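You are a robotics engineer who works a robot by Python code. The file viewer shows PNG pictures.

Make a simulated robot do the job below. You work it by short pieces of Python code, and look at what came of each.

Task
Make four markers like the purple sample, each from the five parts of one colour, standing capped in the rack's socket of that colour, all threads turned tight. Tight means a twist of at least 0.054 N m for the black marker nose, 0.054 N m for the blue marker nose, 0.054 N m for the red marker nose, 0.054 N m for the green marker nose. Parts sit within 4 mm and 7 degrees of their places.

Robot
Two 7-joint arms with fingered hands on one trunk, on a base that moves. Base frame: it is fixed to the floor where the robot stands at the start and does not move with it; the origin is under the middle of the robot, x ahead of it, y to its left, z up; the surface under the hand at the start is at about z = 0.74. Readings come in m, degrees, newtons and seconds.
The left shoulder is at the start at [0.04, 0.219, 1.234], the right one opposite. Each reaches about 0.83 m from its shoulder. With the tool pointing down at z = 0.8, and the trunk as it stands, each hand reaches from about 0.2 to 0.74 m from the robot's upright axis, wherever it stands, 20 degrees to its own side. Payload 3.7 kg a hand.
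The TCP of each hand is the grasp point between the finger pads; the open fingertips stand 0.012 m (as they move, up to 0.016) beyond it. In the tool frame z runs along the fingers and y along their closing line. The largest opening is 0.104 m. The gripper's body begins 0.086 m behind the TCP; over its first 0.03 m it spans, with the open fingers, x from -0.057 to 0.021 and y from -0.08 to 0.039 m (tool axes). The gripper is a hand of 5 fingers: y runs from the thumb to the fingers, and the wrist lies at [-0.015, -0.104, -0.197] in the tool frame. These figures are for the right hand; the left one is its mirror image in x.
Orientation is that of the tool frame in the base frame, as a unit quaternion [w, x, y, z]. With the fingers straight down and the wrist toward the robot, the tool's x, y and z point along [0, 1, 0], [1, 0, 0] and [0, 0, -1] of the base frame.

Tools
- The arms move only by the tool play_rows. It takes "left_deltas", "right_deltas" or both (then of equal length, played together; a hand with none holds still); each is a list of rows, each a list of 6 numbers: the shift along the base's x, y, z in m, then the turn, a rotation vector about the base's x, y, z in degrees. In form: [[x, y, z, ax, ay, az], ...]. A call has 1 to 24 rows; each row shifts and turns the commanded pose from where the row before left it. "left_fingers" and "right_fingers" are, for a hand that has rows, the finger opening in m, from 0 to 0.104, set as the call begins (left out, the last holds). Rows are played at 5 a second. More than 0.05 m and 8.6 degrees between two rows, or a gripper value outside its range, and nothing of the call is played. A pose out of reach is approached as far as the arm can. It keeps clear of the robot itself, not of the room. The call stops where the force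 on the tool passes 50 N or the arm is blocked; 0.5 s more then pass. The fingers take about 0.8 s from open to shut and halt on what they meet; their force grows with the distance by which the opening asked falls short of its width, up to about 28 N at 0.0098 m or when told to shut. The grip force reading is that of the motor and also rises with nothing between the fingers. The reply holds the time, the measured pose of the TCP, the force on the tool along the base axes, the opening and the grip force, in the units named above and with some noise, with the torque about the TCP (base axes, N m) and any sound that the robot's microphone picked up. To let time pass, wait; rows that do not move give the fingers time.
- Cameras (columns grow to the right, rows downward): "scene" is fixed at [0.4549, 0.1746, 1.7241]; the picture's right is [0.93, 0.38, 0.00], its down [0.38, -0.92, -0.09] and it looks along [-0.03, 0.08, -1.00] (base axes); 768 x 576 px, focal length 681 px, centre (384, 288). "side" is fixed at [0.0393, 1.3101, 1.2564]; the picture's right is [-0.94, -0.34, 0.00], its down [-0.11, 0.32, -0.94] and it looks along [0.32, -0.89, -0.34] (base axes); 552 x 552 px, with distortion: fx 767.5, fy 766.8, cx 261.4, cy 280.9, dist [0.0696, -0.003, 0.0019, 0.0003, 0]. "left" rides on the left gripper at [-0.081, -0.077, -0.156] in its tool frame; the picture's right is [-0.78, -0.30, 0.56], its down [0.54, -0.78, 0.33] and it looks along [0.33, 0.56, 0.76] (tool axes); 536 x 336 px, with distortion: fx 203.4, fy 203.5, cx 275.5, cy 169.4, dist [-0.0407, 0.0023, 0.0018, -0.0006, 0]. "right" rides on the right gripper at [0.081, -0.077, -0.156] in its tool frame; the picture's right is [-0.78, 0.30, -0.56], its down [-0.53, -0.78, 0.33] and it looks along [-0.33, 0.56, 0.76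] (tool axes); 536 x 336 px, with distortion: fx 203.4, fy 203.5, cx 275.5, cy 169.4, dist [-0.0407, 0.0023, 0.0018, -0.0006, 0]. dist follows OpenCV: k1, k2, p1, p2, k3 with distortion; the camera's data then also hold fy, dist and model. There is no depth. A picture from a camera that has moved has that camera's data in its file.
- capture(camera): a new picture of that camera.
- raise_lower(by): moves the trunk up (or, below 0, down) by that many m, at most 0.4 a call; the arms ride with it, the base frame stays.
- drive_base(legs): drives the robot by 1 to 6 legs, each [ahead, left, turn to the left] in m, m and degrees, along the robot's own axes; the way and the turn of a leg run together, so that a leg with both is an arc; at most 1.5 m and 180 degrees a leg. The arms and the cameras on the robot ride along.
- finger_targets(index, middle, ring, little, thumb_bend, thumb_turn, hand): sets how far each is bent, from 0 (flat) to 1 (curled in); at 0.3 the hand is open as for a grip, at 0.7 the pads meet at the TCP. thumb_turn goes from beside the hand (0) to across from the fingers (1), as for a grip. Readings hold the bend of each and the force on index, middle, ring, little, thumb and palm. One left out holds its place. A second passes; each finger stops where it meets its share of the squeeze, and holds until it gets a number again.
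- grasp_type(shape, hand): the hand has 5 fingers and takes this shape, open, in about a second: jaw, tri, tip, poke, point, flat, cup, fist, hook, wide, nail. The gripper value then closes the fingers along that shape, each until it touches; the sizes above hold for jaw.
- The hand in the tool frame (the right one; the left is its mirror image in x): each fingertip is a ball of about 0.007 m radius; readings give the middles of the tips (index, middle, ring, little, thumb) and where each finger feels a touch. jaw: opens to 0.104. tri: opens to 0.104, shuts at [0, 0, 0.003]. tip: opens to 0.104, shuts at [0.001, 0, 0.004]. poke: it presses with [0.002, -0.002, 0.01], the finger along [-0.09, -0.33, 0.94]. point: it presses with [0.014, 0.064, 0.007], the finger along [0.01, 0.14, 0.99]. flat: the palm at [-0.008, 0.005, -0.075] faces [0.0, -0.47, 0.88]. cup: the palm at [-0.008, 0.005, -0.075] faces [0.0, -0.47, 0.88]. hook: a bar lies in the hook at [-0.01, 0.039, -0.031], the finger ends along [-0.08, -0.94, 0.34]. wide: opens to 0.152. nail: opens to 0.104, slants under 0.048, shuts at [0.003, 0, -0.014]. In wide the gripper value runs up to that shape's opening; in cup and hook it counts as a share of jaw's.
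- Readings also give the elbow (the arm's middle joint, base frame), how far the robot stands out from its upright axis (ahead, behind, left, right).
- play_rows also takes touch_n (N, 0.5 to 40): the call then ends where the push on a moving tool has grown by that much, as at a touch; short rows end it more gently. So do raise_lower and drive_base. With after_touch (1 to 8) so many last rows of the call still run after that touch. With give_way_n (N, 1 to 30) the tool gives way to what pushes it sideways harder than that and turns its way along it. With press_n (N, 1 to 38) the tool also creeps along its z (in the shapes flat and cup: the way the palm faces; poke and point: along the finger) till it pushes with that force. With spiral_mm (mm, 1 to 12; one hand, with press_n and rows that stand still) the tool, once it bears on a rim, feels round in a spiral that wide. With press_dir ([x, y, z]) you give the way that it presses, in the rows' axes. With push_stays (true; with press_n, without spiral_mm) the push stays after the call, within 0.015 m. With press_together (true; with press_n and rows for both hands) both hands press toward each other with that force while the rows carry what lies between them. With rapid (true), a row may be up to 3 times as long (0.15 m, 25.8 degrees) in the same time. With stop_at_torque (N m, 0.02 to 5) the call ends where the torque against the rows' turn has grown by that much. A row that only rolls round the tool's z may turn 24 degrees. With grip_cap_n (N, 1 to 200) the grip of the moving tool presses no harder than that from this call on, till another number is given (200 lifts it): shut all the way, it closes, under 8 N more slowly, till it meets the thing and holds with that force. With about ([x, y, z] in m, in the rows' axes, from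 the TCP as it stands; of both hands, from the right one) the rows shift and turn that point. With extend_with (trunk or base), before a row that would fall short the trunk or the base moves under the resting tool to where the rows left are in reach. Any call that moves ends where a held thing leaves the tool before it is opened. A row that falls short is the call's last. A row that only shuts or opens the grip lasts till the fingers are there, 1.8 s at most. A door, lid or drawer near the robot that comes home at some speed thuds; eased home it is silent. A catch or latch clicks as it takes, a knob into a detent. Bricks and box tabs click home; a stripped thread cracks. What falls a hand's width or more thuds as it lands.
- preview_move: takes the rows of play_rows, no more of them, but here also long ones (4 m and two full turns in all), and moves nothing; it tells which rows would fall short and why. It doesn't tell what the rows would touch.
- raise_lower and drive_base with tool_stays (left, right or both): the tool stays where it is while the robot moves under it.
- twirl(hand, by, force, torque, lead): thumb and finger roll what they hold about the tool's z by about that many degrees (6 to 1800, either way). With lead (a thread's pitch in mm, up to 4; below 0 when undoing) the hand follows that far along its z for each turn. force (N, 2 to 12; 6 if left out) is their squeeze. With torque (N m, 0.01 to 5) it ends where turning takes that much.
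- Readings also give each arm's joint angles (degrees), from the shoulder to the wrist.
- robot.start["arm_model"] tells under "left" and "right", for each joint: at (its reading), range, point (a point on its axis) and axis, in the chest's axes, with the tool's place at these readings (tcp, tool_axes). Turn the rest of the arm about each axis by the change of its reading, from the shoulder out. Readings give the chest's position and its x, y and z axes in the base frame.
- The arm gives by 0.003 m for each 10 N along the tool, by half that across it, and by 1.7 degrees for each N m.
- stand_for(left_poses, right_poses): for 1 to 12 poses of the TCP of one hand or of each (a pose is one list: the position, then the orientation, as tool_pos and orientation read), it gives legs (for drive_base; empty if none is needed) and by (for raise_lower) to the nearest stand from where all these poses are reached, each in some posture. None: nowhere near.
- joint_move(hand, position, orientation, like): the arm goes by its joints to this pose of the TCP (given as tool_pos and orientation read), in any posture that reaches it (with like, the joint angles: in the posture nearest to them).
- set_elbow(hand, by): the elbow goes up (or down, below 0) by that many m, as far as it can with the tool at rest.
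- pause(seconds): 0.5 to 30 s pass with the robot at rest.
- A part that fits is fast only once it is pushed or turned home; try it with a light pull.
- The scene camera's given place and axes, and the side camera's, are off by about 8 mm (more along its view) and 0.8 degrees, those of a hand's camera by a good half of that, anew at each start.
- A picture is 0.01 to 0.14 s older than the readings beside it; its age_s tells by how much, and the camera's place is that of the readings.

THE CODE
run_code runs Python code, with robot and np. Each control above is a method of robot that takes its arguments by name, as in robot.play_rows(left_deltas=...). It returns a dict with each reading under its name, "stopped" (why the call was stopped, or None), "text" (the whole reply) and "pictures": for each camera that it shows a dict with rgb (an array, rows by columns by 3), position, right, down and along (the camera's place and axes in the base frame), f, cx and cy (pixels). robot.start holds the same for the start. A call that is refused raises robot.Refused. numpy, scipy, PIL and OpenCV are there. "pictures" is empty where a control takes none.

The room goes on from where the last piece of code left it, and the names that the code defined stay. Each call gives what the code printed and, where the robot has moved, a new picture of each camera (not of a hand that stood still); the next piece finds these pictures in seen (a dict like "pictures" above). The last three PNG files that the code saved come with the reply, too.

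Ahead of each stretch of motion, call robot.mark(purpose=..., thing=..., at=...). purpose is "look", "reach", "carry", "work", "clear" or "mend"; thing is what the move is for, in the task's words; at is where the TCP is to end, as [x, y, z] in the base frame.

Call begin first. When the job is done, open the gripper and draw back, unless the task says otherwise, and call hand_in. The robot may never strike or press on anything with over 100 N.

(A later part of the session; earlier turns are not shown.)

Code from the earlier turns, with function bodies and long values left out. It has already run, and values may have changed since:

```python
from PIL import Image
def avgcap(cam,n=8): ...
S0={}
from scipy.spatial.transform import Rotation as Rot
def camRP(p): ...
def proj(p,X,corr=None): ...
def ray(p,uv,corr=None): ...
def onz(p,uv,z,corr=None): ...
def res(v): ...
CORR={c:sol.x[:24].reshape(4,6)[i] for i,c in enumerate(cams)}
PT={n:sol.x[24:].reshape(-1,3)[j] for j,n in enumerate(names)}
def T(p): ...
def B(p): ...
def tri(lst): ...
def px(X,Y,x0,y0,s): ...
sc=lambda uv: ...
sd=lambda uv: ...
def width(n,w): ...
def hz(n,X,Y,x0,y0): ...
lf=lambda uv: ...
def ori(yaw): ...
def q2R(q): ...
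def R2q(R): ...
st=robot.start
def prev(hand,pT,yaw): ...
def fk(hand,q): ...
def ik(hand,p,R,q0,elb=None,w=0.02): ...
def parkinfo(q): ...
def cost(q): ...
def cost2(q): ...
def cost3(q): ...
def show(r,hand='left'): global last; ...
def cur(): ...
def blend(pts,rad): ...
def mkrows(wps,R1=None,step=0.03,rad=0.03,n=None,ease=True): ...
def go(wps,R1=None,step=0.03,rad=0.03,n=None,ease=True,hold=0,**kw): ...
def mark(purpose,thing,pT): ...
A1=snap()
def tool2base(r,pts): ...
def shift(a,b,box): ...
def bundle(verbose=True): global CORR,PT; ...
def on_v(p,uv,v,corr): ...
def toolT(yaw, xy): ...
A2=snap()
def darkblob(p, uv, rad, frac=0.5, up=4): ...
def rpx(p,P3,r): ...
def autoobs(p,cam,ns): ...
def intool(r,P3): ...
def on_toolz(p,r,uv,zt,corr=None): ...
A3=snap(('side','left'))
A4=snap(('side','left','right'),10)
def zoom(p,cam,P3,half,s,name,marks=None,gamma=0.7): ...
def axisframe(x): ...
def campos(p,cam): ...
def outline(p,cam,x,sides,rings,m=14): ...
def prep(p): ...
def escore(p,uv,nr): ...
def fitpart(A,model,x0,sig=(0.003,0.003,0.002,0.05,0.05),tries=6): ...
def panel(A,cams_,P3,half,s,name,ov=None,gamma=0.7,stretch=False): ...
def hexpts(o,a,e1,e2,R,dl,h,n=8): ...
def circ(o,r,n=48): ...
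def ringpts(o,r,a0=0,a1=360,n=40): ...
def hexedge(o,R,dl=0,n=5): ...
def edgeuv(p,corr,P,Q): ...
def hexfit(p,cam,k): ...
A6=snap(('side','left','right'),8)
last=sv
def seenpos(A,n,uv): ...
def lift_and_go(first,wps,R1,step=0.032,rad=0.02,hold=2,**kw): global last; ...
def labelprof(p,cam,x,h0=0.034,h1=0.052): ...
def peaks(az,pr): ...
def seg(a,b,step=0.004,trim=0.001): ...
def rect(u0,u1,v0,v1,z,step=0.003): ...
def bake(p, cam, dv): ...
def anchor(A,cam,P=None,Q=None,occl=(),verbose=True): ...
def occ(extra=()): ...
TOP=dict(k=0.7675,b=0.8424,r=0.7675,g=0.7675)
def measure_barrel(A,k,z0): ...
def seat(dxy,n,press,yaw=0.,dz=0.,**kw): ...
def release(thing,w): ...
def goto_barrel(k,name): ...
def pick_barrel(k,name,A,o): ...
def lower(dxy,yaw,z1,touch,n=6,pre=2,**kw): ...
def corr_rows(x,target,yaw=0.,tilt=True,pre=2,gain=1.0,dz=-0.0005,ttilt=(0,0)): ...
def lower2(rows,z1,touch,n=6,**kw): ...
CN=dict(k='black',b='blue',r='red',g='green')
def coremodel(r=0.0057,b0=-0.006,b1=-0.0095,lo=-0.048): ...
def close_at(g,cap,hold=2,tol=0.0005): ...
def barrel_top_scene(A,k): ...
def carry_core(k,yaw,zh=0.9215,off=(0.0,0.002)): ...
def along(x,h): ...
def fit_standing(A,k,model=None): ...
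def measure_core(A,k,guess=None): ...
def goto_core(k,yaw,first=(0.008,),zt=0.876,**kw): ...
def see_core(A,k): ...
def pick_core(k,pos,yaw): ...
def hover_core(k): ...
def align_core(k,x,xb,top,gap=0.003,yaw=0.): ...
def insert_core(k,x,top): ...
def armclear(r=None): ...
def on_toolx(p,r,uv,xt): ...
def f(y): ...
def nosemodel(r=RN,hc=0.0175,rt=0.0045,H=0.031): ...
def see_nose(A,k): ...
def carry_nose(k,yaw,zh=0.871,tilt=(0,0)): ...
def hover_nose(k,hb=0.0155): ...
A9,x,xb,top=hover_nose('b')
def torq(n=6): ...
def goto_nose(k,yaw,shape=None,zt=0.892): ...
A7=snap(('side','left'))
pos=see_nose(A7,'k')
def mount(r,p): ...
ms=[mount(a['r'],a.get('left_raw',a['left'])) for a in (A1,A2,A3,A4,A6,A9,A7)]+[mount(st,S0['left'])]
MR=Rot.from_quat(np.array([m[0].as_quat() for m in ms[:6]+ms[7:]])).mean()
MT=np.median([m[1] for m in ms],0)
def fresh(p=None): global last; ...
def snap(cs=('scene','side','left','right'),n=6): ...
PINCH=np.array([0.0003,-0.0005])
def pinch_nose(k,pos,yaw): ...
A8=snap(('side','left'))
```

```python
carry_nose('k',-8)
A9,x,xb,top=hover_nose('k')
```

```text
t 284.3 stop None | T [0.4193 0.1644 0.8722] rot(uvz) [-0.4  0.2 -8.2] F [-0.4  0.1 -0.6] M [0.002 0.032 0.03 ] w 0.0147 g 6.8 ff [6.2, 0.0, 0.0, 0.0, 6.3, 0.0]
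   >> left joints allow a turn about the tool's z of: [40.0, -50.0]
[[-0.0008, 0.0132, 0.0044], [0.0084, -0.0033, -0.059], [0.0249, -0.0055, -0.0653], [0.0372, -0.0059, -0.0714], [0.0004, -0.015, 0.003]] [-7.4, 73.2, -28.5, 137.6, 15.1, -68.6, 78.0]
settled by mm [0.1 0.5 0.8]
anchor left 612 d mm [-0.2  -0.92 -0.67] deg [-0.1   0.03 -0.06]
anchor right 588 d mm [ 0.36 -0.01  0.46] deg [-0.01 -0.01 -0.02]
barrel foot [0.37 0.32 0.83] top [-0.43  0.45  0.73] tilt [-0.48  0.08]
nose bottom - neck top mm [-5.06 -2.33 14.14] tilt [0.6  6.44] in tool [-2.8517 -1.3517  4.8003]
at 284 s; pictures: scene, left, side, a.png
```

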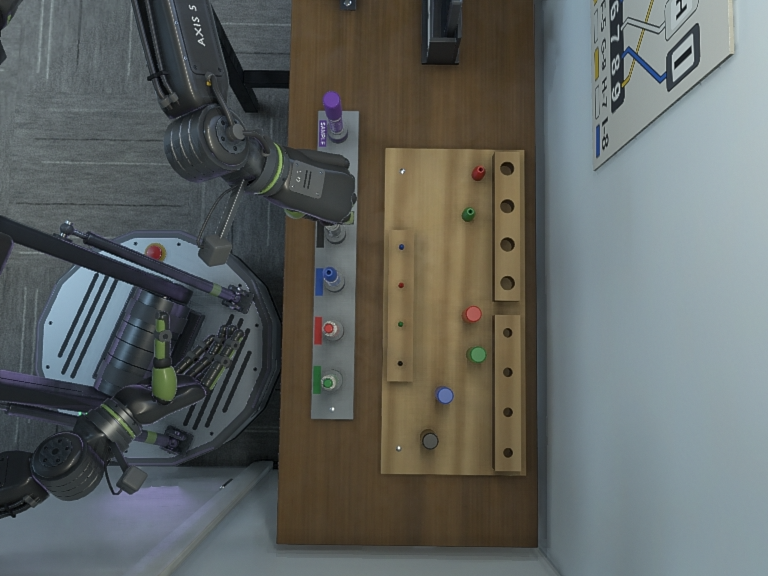

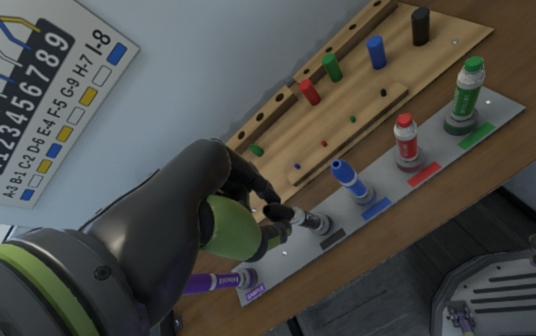

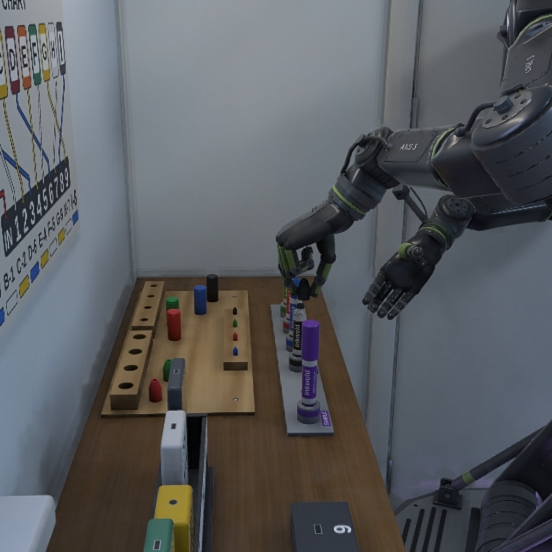

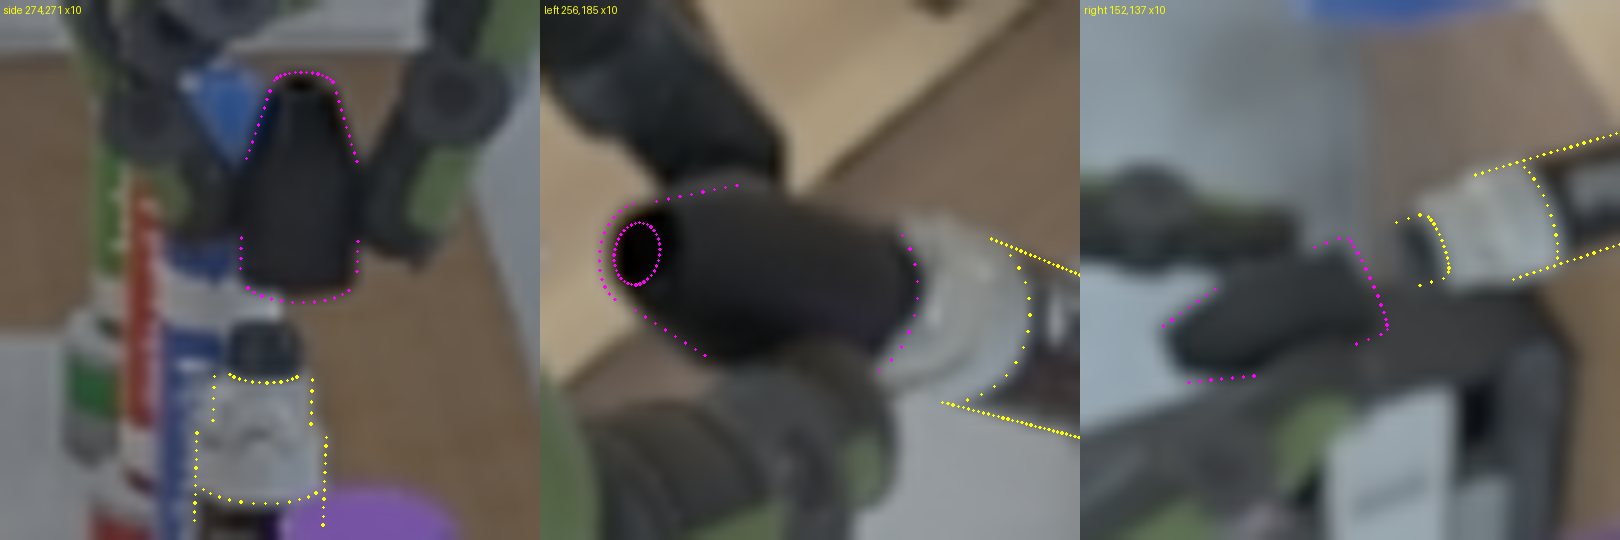

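```python
rows=corr_rows(x,top,pre=3,dz=-0.0018,ttilt=(0,x[4]*0.2))+[[0.]*6]*2
r=robot.play_rows(left_deltas=rows);show(r);print(r['left_fingertips'])
A9,x,xb,top=hover_nose('k')
```

```text
t 285.4 stop None | T [0.4256 0.1634 0.8665] rot(uvz) [ 4.8 -0.3 -8. ] F [0.4 0.4 0.3] M [ 0.032 -0.002  0.01 ] w 0.0147 g 7.0 ff [6.2, 0.0, 0.0, 0.1, 6.2, 0.1]
   >> left joints allow a turn about the tool's z of: [250.0, -40.0]
[[-0.0008, 0.0132, 0.0044], [0.0084, -0.0033, -0.059], [0.0249, -0.0055, -0.0653], [0.0372, -0.0059, -0.0714], [0.0004, -0.015, 0.003]]
settled by mm [-0.8  1.   1. ]
anchor left 594 d mm [-0.02 -1.03 -1.06] deg [-0.03  0.06 -0.08]
anchor right 588 d mm [ 0.32 -0.16  0.45] deg [ 0.01 -0.02 -0.02]
barrel foot [0.51 0.36 0.84] top [-0.52  0.14  0.73] tilt [-0.62 -0.13]
nose bottom - neck top mm [ 0.44 -1.31  7.35] tilt [1.18 2.27] in tool [-2.8685 -1.3121  5.8397]
at 285 s; pictures: scene, left, side, a.png
```

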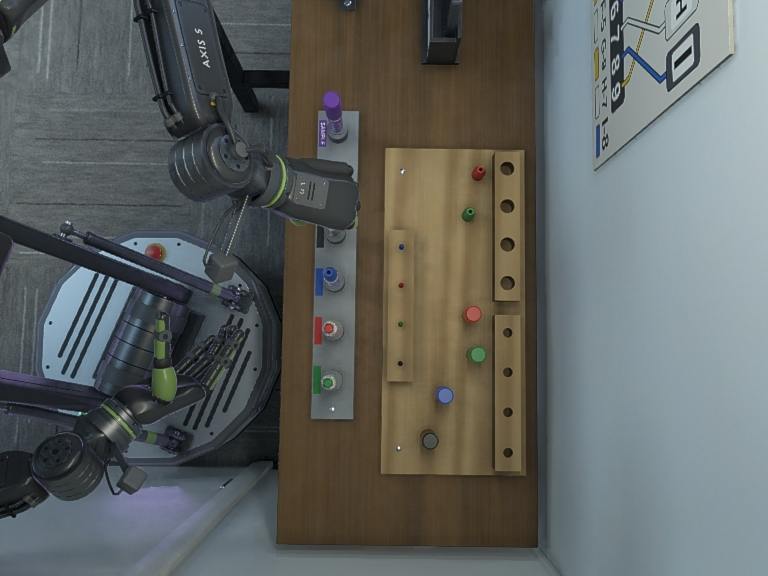

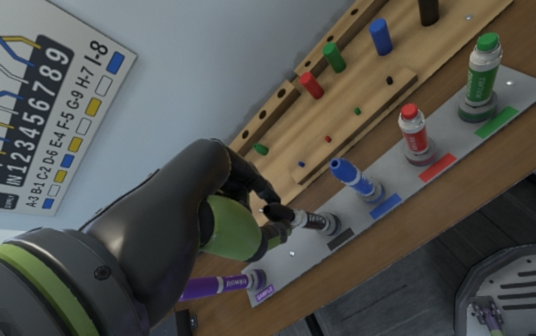

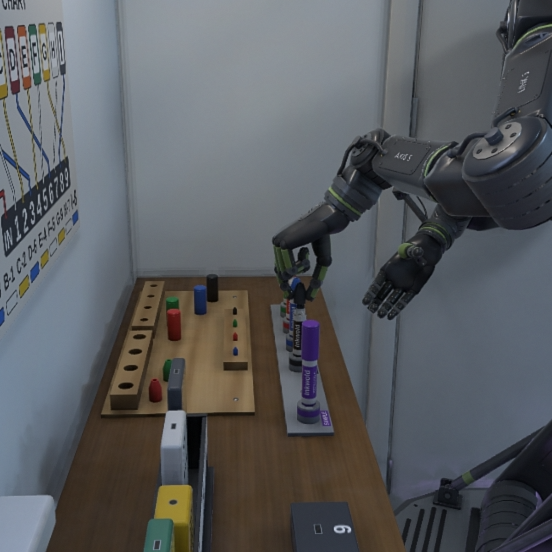

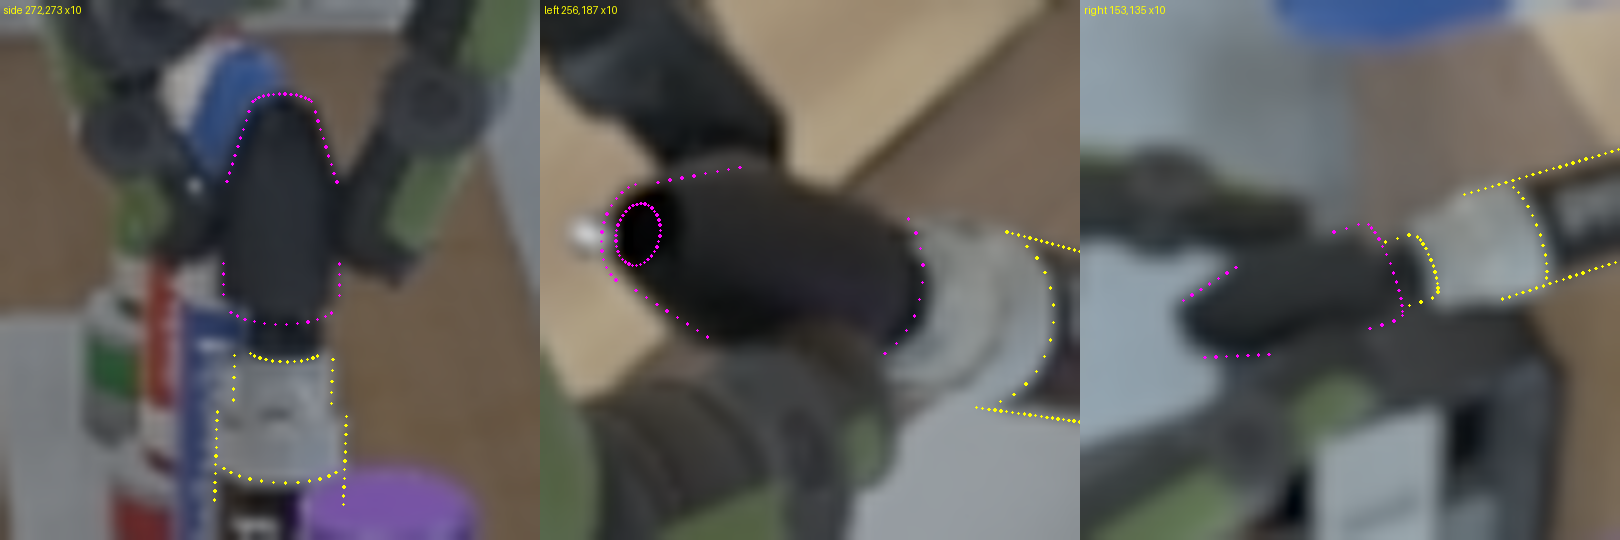

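```python
rows=corr_rows(x,top,gain=0.55,tilt=False,pre=1)
r=lower2(rows,0.846,3,n=7)
A9,x,xb,top=hover_nose('k')
```

```text
t 287.3 stop stopped in row 7 (left hand): the force on the tool changed by as much as was asked; the commanded pose now lies on the row's line, as far along as the tool got | T [0.4249 0.1656 0.8551] rot(uvz) [ 4.8 -0.3 -8. ] F [-0.3  0.  -0.1] M [-0.017 -0.015  0.   ] w 0.0144 g 7.1 ff [5.8, 0.0, 0.0, 0.0, 5.7, 0.0]
   >> left joints allow a turn about the tool's z of: [250.0, -80.0]
   >> stopped in row 7 (left hand): the force on the tool changed by as much as was asked; the commanded pose now lies on the row's line, as far along as the tool got
[[-0.0012, 0.012, 0.0026], [0.0084, -0.0033, -0.059], [0.0249, -0.0055, -0.0653], [0.0372, -0.0059, -0.0714], [-0.0004, -0.0138, 0.0034]]
settled by mm [-0.8  0.3  0.5]
anchor left 579 d mm [ 0.33 -0.5  -0.8 ] deg [-0.01  0.05 -0.11]
anchor right 588 d mm [ 0.41 -0.02  0.35] deg [-0.01 -0.02 -0.03]
barrel foot [0.27 0.84 1.89] top [-0.04  2.04  1.78] tilt [-0.19  0.74]
nose bottom - neck top mm [ 0.36 -0.03 -4.4 ] tilt [-0.89  1.98] in tool [-1.0723 -0.8279  4.7128]
at 287 s; pictures: scene, left, side, a.png
```

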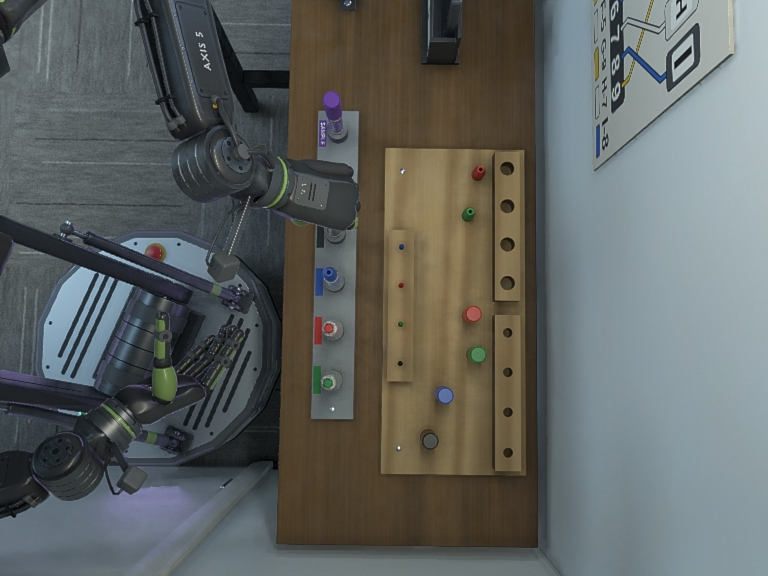

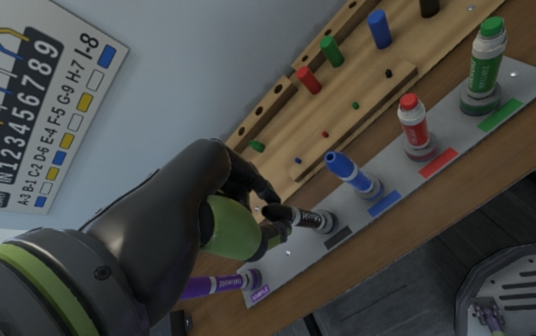

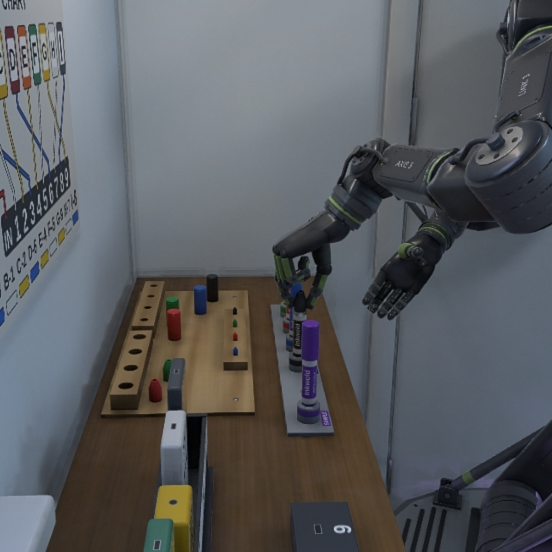

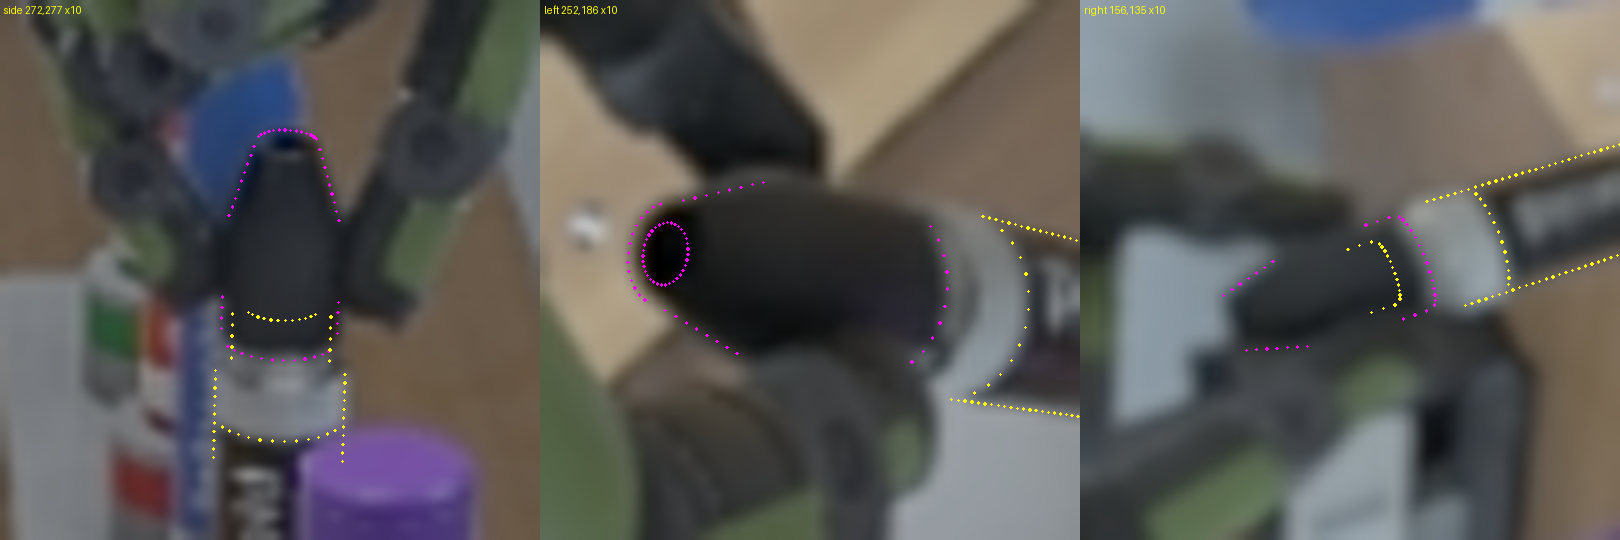

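```python
p0,R0=cur();mark('work','black marker nose',p0-[0,0,0.005])
rv=np.degrees((ori(-8)*R0.inv()).as_rotvec());d=B([0,-0.0012,-0.002])
r=robot.play_rows(left_deltas=[[float(v) for v in list(d/2)+list(rv/2)]]*2);show(r)
r=robot.twirl(hand='left',by=900,force=6,lead=1.5);show(r);print(r['left_fingertips'])
A9,x,xb,top=hover_nose('k')
```

```text
t 288.2 stop None | T [0.4236 0.1632 0.8529] rot(uvz) [ 0.3  0.1 -8.3] F [ 0.6  0.4 -0.6] M [-0.007 -0.019 -0.01 ] w 0.0139 g 6.8 ff [5.5, 0.0, 0.0, 0.0, 5.4, 0.1]
   >> left joints allow a turn about the tool's z of: [40.0, -50.0]
t 353.7 stop None | T [0.4239 0.1631 0.852 ] rot(uvz) [-0.1 -0.1 -0.6] F [ 0.4 -0.4  0.2] M [ 0.041 -0.005 -0.02 ] w 0.027 g 0.2 ff [0.0, 0.0, 0.1, 0.0, 0.0, 0.0]
   >> fingers rolled: 900.0
   >> strokes: 23
[[-0.0001, 0.0203, 0.0043], [0.0092, -0.0036, -0.0476], [0.0251, -0.0067, -0.0549], [0.0357, -0.0079, -0.0619], [-0.0001, -0.0216, 0.0029]]
settled by mm [ 0.1  1.3 -0. ]
anchor left 584 d mm [-0.45 -1.01 -0.39] deg [-0.07  0.03 -0.09]
anchor right 589 d mm [0.23 0.71 1.2 ] deg [ 0.07 -0.05  0.01]
barrel foot [0.47 0.55 0.32] top [0.04 0.27 0.22] tilt [-0.26 -0.17]
nose bottom - neck top mm [ 0.02  0.3  -9.04] tilt [ 0.07 -0.57] in tool [-0.9692 -0.8946  7.4178]
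at 354 s; pictures: scene, left, side, a.png
```

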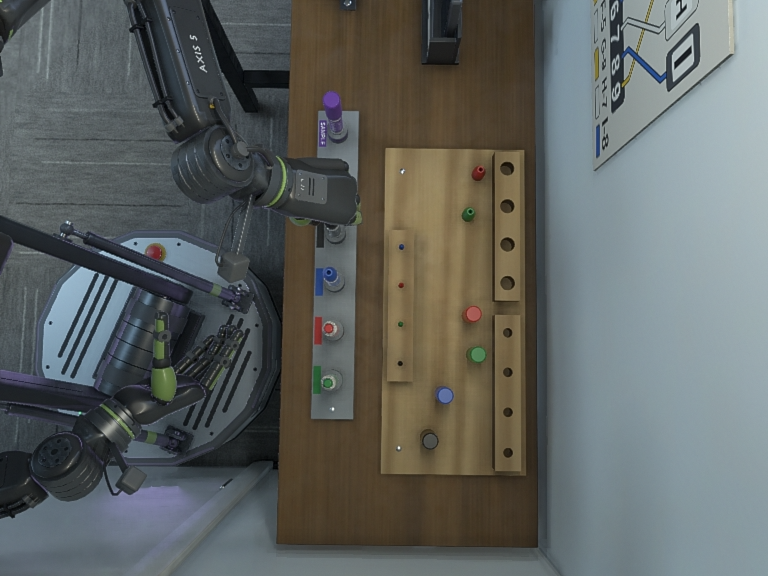

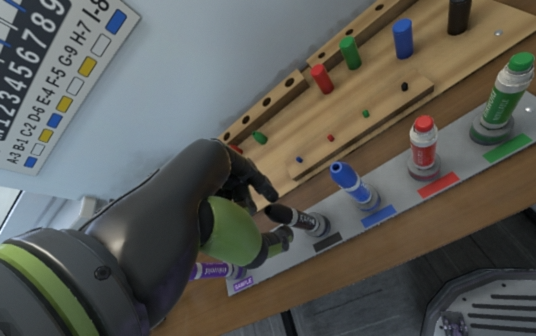

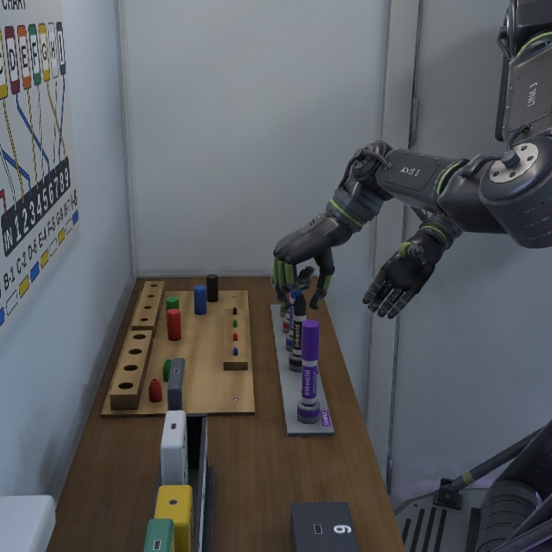

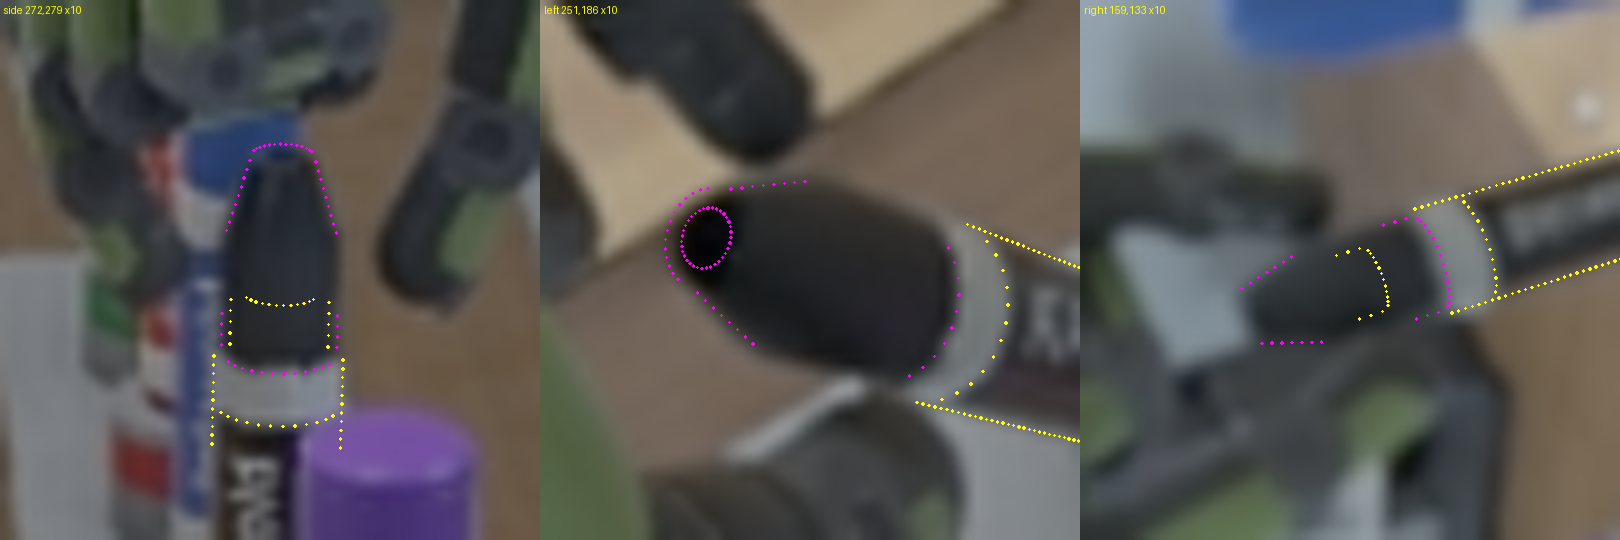

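```python
import inspect
TOP['k']=0.8645
print(TOP)
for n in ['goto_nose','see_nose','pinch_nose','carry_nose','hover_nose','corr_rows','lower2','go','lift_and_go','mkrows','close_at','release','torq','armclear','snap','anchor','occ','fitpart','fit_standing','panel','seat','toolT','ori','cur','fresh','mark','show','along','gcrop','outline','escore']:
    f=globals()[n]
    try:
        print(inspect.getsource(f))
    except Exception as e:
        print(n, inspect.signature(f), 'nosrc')
print(cur())
print({k:np.round(v,4) for k,v in PT.items()})
```

```text
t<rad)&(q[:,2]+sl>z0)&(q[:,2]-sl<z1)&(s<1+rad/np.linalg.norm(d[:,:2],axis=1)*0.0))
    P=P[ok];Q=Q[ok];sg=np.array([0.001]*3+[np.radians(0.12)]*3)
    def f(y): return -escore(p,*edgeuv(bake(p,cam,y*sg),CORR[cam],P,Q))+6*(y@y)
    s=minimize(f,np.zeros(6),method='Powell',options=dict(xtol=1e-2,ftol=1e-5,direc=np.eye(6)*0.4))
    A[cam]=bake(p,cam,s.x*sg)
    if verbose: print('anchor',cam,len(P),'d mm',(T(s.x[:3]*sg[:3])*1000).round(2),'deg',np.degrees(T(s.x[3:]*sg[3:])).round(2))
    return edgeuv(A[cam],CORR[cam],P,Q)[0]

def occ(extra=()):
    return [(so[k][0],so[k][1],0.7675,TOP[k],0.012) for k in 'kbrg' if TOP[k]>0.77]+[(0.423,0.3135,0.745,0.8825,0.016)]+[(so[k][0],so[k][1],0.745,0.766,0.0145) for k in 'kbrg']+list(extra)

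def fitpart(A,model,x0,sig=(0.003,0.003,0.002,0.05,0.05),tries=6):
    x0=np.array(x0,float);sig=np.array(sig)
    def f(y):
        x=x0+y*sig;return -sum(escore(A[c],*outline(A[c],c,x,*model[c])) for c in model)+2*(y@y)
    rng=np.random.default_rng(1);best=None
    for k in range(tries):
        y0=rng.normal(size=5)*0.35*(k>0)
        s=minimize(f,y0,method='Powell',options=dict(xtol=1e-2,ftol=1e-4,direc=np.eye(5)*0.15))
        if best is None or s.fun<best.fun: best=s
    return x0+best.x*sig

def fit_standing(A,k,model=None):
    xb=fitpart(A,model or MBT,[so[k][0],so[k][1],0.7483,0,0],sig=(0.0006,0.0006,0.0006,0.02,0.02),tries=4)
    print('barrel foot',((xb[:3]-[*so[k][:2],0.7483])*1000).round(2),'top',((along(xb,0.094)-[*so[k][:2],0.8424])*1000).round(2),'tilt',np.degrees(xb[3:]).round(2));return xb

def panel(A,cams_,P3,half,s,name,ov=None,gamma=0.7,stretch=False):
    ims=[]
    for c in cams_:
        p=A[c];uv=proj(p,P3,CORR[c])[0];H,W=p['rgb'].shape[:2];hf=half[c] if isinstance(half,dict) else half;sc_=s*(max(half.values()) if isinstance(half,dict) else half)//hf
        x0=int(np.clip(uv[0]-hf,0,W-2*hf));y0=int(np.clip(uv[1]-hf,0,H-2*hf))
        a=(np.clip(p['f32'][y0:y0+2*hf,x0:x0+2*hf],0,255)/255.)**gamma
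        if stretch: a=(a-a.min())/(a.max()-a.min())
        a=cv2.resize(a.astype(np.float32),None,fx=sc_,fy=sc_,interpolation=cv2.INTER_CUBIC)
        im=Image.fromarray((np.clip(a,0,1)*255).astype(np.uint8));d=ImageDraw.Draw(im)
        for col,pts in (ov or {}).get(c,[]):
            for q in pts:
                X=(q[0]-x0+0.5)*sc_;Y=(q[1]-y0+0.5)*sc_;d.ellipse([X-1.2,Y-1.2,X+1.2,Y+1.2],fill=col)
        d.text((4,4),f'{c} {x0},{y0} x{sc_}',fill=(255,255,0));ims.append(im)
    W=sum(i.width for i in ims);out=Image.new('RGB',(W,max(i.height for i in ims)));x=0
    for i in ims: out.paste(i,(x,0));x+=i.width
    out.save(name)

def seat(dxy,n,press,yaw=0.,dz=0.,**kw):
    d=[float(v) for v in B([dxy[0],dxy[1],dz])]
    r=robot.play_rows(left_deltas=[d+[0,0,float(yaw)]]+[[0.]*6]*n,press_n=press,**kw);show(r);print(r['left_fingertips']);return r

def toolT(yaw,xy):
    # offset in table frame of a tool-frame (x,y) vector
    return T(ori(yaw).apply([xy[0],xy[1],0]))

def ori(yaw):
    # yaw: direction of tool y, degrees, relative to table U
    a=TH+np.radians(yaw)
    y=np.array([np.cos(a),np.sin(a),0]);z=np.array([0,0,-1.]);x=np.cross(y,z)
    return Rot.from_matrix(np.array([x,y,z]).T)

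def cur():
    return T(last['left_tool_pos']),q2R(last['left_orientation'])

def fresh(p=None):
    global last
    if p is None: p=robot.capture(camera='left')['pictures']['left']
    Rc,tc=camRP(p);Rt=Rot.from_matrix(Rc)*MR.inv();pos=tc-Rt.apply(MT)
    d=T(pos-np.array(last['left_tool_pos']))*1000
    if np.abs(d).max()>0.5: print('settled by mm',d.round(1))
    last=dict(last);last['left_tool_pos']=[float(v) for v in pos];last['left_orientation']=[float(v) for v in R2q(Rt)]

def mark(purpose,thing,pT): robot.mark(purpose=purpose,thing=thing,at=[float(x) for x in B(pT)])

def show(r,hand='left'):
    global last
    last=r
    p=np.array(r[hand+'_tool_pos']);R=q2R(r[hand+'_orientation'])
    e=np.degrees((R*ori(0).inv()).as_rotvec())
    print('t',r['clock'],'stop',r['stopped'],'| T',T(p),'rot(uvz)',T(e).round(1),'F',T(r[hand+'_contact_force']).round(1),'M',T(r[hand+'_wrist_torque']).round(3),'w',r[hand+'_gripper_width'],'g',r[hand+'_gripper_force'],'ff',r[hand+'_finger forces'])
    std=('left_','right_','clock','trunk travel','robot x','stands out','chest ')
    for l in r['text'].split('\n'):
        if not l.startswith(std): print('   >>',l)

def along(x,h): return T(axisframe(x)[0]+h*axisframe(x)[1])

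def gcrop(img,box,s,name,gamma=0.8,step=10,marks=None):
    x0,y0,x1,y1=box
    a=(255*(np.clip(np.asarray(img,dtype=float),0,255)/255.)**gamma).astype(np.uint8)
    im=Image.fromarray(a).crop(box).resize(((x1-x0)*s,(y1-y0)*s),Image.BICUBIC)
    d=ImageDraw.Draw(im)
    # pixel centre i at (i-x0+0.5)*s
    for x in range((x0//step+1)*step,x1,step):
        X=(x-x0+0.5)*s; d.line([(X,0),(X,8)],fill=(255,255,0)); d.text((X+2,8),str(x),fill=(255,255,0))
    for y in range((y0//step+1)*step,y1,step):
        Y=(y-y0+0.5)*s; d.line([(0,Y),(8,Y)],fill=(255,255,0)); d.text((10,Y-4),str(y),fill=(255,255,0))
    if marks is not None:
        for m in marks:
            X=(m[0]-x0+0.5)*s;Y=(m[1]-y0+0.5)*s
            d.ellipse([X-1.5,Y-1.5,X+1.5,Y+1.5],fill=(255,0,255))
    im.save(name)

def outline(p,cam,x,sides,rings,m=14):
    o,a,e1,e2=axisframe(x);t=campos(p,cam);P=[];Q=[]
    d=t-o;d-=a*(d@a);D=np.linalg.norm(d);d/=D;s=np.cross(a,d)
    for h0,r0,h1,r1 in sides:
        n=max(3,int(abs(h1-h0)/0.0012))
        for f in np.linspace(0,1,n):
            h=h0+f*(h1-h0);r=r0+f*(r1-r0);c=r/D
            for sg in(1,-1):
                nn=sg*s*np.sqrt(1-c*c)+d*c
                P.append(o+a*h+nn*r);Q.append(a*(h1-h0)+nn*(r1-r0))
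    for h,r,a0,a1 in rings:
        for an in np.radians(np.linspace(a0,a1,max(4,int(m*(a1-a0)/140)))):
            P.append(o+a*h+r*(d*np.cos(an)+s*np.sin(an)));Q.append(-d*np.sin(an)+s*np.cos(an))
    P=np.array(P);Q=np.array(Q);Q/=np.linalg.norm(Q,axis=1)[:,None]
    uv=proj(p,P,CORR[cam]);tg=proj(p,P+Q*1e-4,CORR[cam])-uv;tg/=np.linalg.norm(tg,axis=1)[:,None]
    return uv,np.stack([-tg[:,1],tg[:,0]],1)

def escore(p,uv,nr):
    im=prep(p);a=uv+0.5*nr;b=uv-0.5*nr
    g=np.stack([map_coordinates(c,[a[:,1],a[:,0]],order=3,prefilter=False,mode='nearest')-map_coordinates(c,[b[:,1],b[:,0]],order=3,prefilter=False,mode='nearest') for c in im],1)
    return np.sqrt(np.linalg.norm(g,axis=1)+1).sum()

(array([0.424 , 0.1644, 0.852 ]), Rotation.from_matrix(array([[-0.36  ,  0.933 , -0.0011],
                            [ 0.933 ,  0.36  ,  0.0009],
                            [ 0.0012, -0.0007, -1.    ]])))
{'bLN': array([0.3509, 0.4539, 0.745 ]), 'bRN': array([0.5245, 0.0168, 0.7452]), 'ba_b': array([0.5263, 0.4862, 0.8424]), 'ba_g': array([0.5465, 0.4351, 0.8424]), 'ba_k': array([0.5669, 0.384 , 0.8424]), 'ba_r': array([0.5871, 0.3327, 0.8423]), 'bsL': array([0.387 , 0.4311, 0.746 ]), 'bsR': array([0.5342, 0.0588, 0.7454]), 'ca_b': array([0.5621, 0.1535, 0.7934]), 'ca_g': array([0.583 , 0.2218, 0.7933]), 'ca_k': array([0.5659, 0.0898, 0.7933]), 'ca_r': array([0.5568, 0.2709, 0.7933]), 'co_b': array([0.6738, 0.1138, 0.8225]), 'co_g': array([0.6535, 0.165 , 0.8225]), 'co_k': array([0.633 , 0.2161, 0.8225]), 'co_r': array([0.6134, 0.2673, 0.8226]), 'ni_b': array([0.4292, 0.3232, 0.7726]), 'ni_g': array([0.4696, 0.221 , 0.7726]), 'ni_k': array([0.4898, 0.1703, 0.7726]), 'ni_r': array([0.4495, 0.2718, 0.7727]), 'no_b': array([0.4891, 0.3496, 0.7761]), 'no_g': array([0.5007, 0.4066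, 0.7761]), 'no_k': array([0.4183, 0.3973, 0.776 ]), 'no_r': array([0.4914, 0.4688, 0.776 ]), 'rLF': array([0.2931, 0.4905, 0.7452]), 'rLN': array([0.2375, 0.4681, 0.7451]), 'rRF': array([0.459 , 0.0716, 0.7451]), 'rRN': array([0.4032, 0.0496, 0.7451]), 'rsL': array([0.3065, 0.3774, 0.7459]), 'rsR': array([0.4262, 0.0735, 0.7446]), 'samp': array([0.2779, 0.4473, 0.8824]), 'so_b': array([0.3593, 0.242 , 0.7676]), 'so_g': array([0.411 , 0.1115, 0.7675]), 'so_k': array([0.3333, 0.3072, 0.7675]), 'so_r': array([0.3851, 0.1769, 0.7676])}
at 354 s; pictures: none, as the robot has not moved
```

```python
A=snap(('scene','side','left','right'))
for c in ['scene','side']:
    Image.fromarray(A[c]['rgb'].astype(np.uint8)).save(f'/tmp/{c}.png')
im=Image.new('RGB',(1072,336));im.paste(Image.fromarray(A['left']['rgb'].astype(np.uint8)),(0,0));im.paste(Image.fromarray(A['right']['rgb'].astype(np.uint8)),(536,0));im.save('/tmp/hands.png')
```

```text
at 354 s; pictures: scene.png, side.png, hands.png
```

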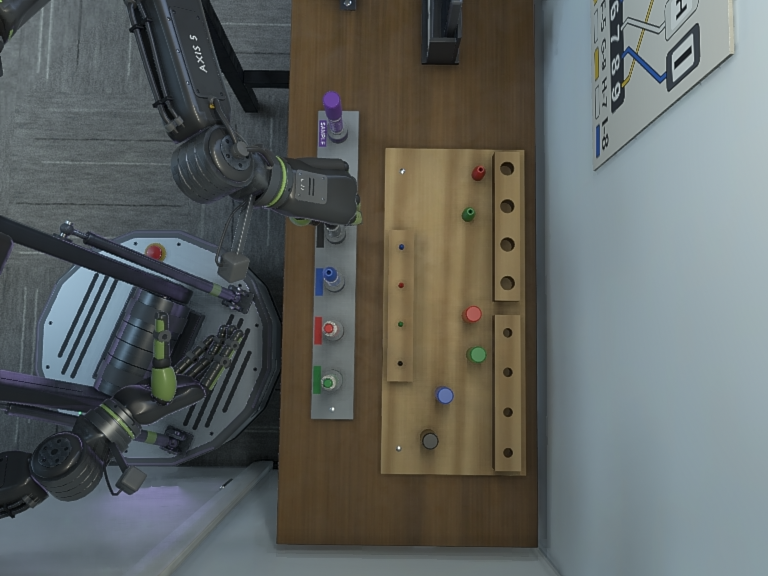

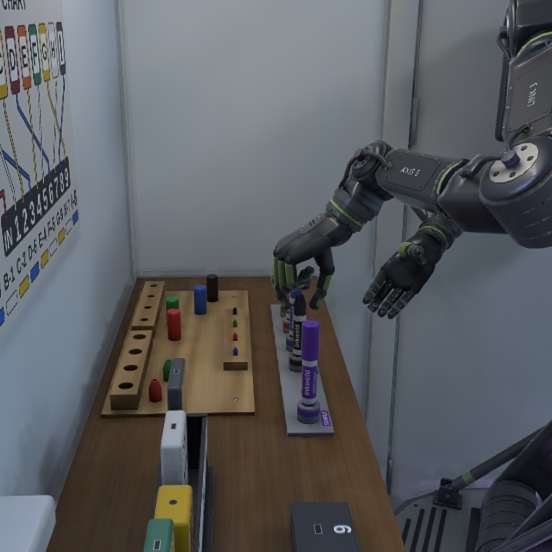

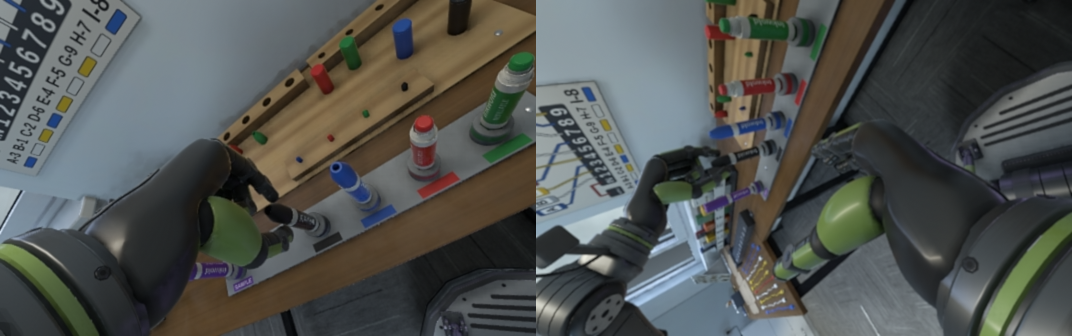

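```python
print(last['left_fingertips'],last['left_gripper_width'],last['left_joint angles'])
o,d=ray(A['side'],np.array([176,358.]),CORR['side']) if len(inspect.signature(ray).parameters)>2 else (None,None)
o=T(o);d=T(np.ravel(d))
for v in (0.40,0.43,0.46,0.5): print(v,o+d*(v-o[1])/d[1])
print(T(onz(A['scene'],np.array([440,64.]),0.74,CORR['scene'])))
for k,yaw in (('g',-65),('r',-85)):
    g=T(PT['no_'+k]);g[2]=0.76
    rows=mkrows([cur()[0]+[0,0,0.04],g+[0,0,0.11],g],ori(yaw),n=24)
    print(k,robot.preview_move(left_deltas=rows)['text'])
```

```text
[[-0.0001, 0.0203, 0.0043], [0.0092, -0.0036, -0.0476], [0.0251, -0.0067, -0.0549], [0.0357, -0.0079, -0.0619], [-0.0001, -0.0216, 0.0029]] 0.027 [-9.1, 62.9, -26.1, 134.5, 10.2, -76.0, 76.9]
0.4 [0.5867 0.4    0.8766]
0.43 [0.5843 0.43   0.8908]
0.46 [0.5818 0.46   0.9051]
0.5 [0.5785 0.5    0.924 ]
[0.5742 0.4245 0.74  ]
g every row is in reach
left fingertips at the last pose, as now bent (base frame): [[0.515, 0.392, 0.756], [0.504, 0.415, 0.808], [0.512, 0.428, 0.815], [0.519, 0.437, 0.822], [0.485, 0.42, 0.757]]
r every row is in reach
left fingertips at the last pose, as now bent (base frame): [[0.5, 0.45, 0.756], [0.497, 0.475, 0.808], [0.51, 0.485, 0.815], [0.519, 0.491, 0.822], [0.482, 0.486, 0.757]]
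at 354 s; pictures: scene, side
```

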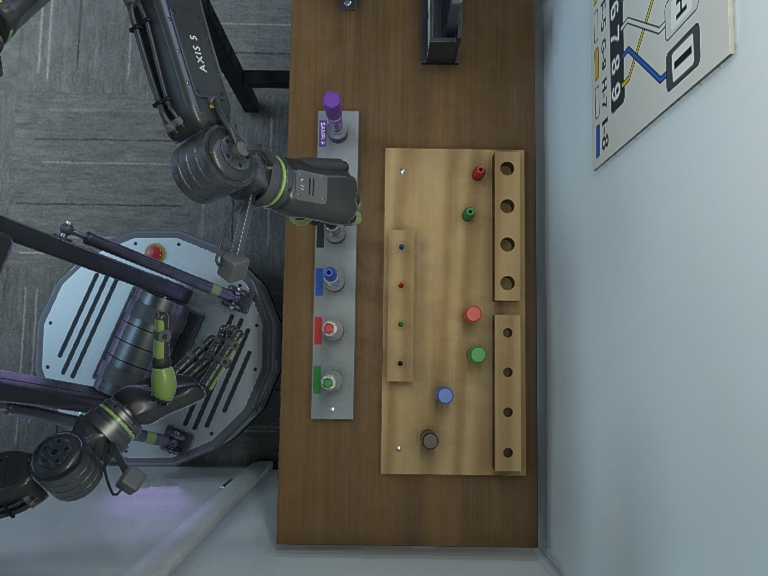

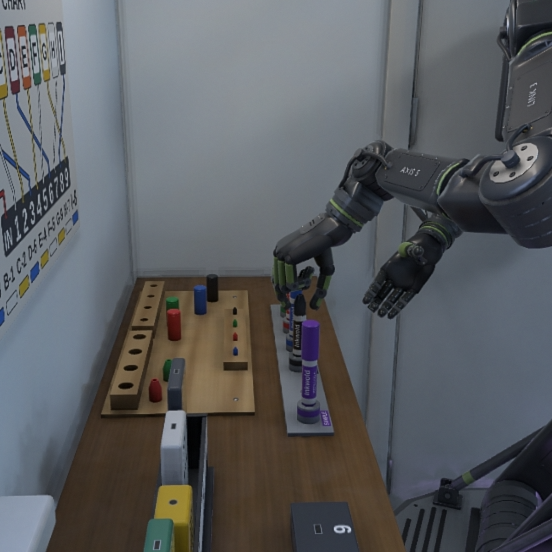

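```python
goto_nose('g',-65)
A7=snap(('side','left'));pos=see_nose(A7,'g')
a,R,pts=fk('left',last['left_joint angles']);print([T(p).round(3) for p in pts])
```

```text
t 357.6 stop None | T [0.6142 0.1934 0.7862] rot(uvz) [ -0.3   0.1 -64.8] F [-0.3  0.6  0.5] M [-0.007 -0.019 -0.02 ] w 0.0313 g 0.0 ff [0.1, 0.0, 0.1, 0.0, 0.1, 0.0]
   >> left joints allow a turn about the tool's z of: [40.0, -190.0]
[[0.0001, 0.0229, 0.0043], [0.0089, -0.0036, -0.0467], [0.0251, -0.0067, -0.0549], [0.0357, -0.0079, -0.0619], [0.0001, -0.0248, 0.003]] [28.3, 51.9, -34.1, 64.2, 92.0, -53.2, -59.4]
forearm axis to tops [('samp', 0.143), ('k', 0.226), ('b', 0.278), ('r', 0.342), ('g', 0.401)]
settled by mm [0.5 2.1 1. ]
nose seen at [0.35 2.23]
[array([0.094, 0.125, 1.234]), array([0.119, 0.189, 1.234]), array([0.172, 0.248, 1.183]), array([0.312, 0.374, 1.062]), array([0.402, 0.36 , 1.031]), array([0.584, 0.295, 0.985]), array([0.598, 0.265, 0.941])]
at 358 s; pictures: scene, left, side, b.png
```

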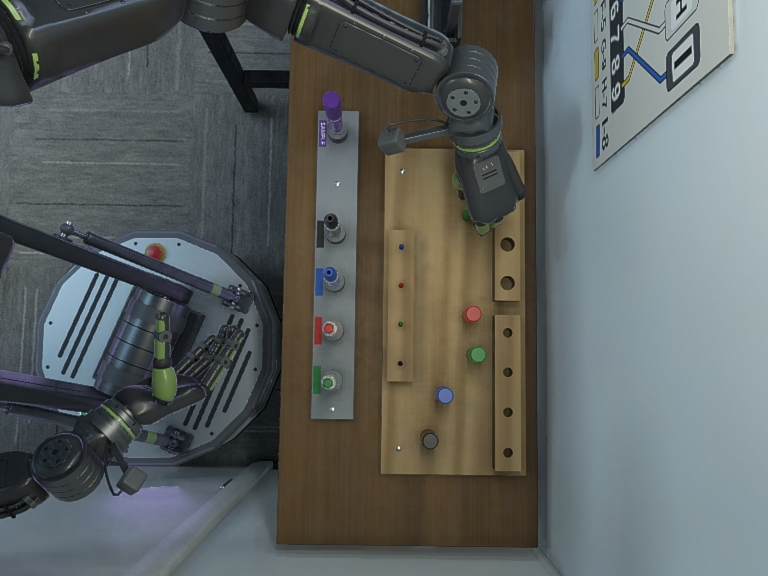

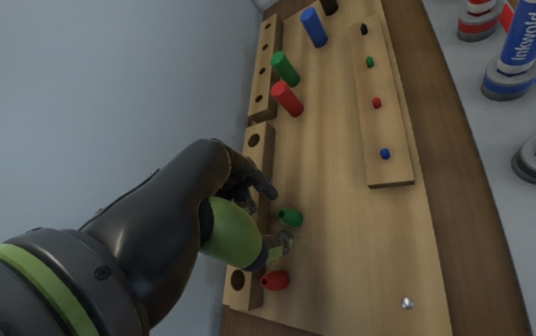

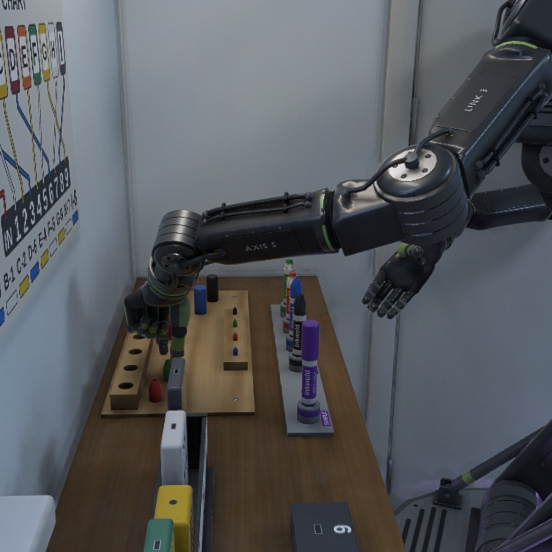

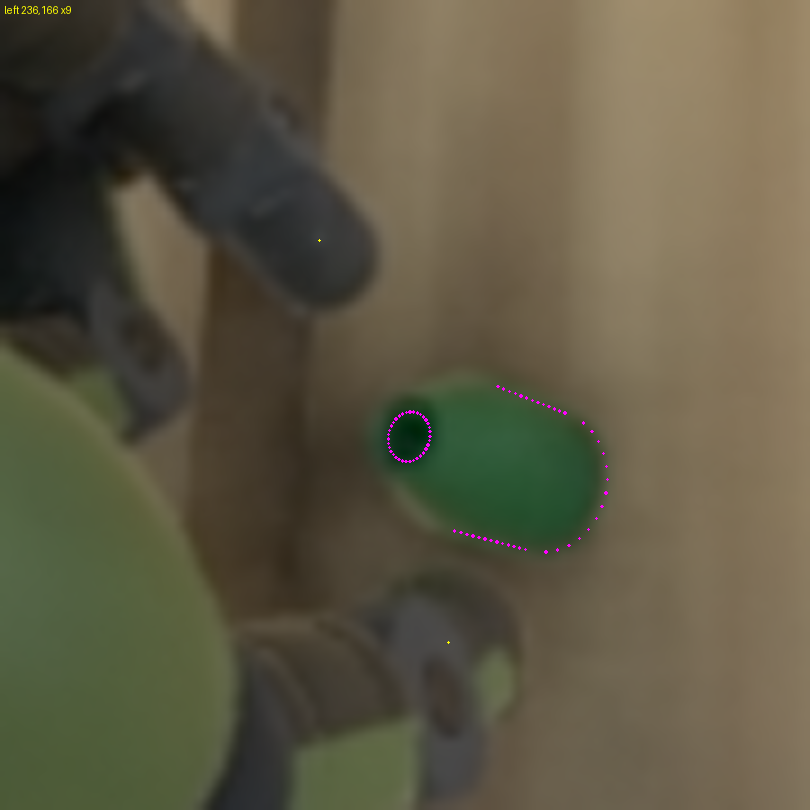

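```python
r=pinch_nose('g',pos,-65)
```

```text
t 358.8 stop None | T [0.6151 0.1944 0.7592] rot(uvz) [  0.2   0.1 -65. ] F [-0.5  0.6 -0.1] M [0.033 0.03  0.06 ] w 0.0313 g 0.1 ff [0.0, 0.0, 0.1, 0.0, 0.0, 0.0]
   >> left joints allow a turn about the tool's z of: [30.0, -180.0]
[0.6155 0.1954 0.7595]
settled by mm [0.1 2.3 0.4]
nose seen at [0.4  2.68]
error mm [ 0.4 -0.9] z 0.7595554234820208
t 361.2 stop None | T [0.6151 0.1941 0.7588] rot(uvz) [  0.2   0.1 -65.2] F [0.1 0.6 0.4] M [ 0.041 -0.005  0.01 ] w 0.0151 g 6.5 ff [5.4, 0.0, 0.1, 0.0, 5.4, 0.1]
   >> left joints allow a turn about the tool's z of: [30.0, -180.0]
[[-0.0015, 0.0116, 0.0041], [0.0067, -0.0026, -0.0581], [0.0249, -0.0056, -0.0643], [0.0367, -0.0062, -0.0705], [0.0004, -0.0157, 0.0017]]
at 361 s; pictures: scene, left, side, b.png
```

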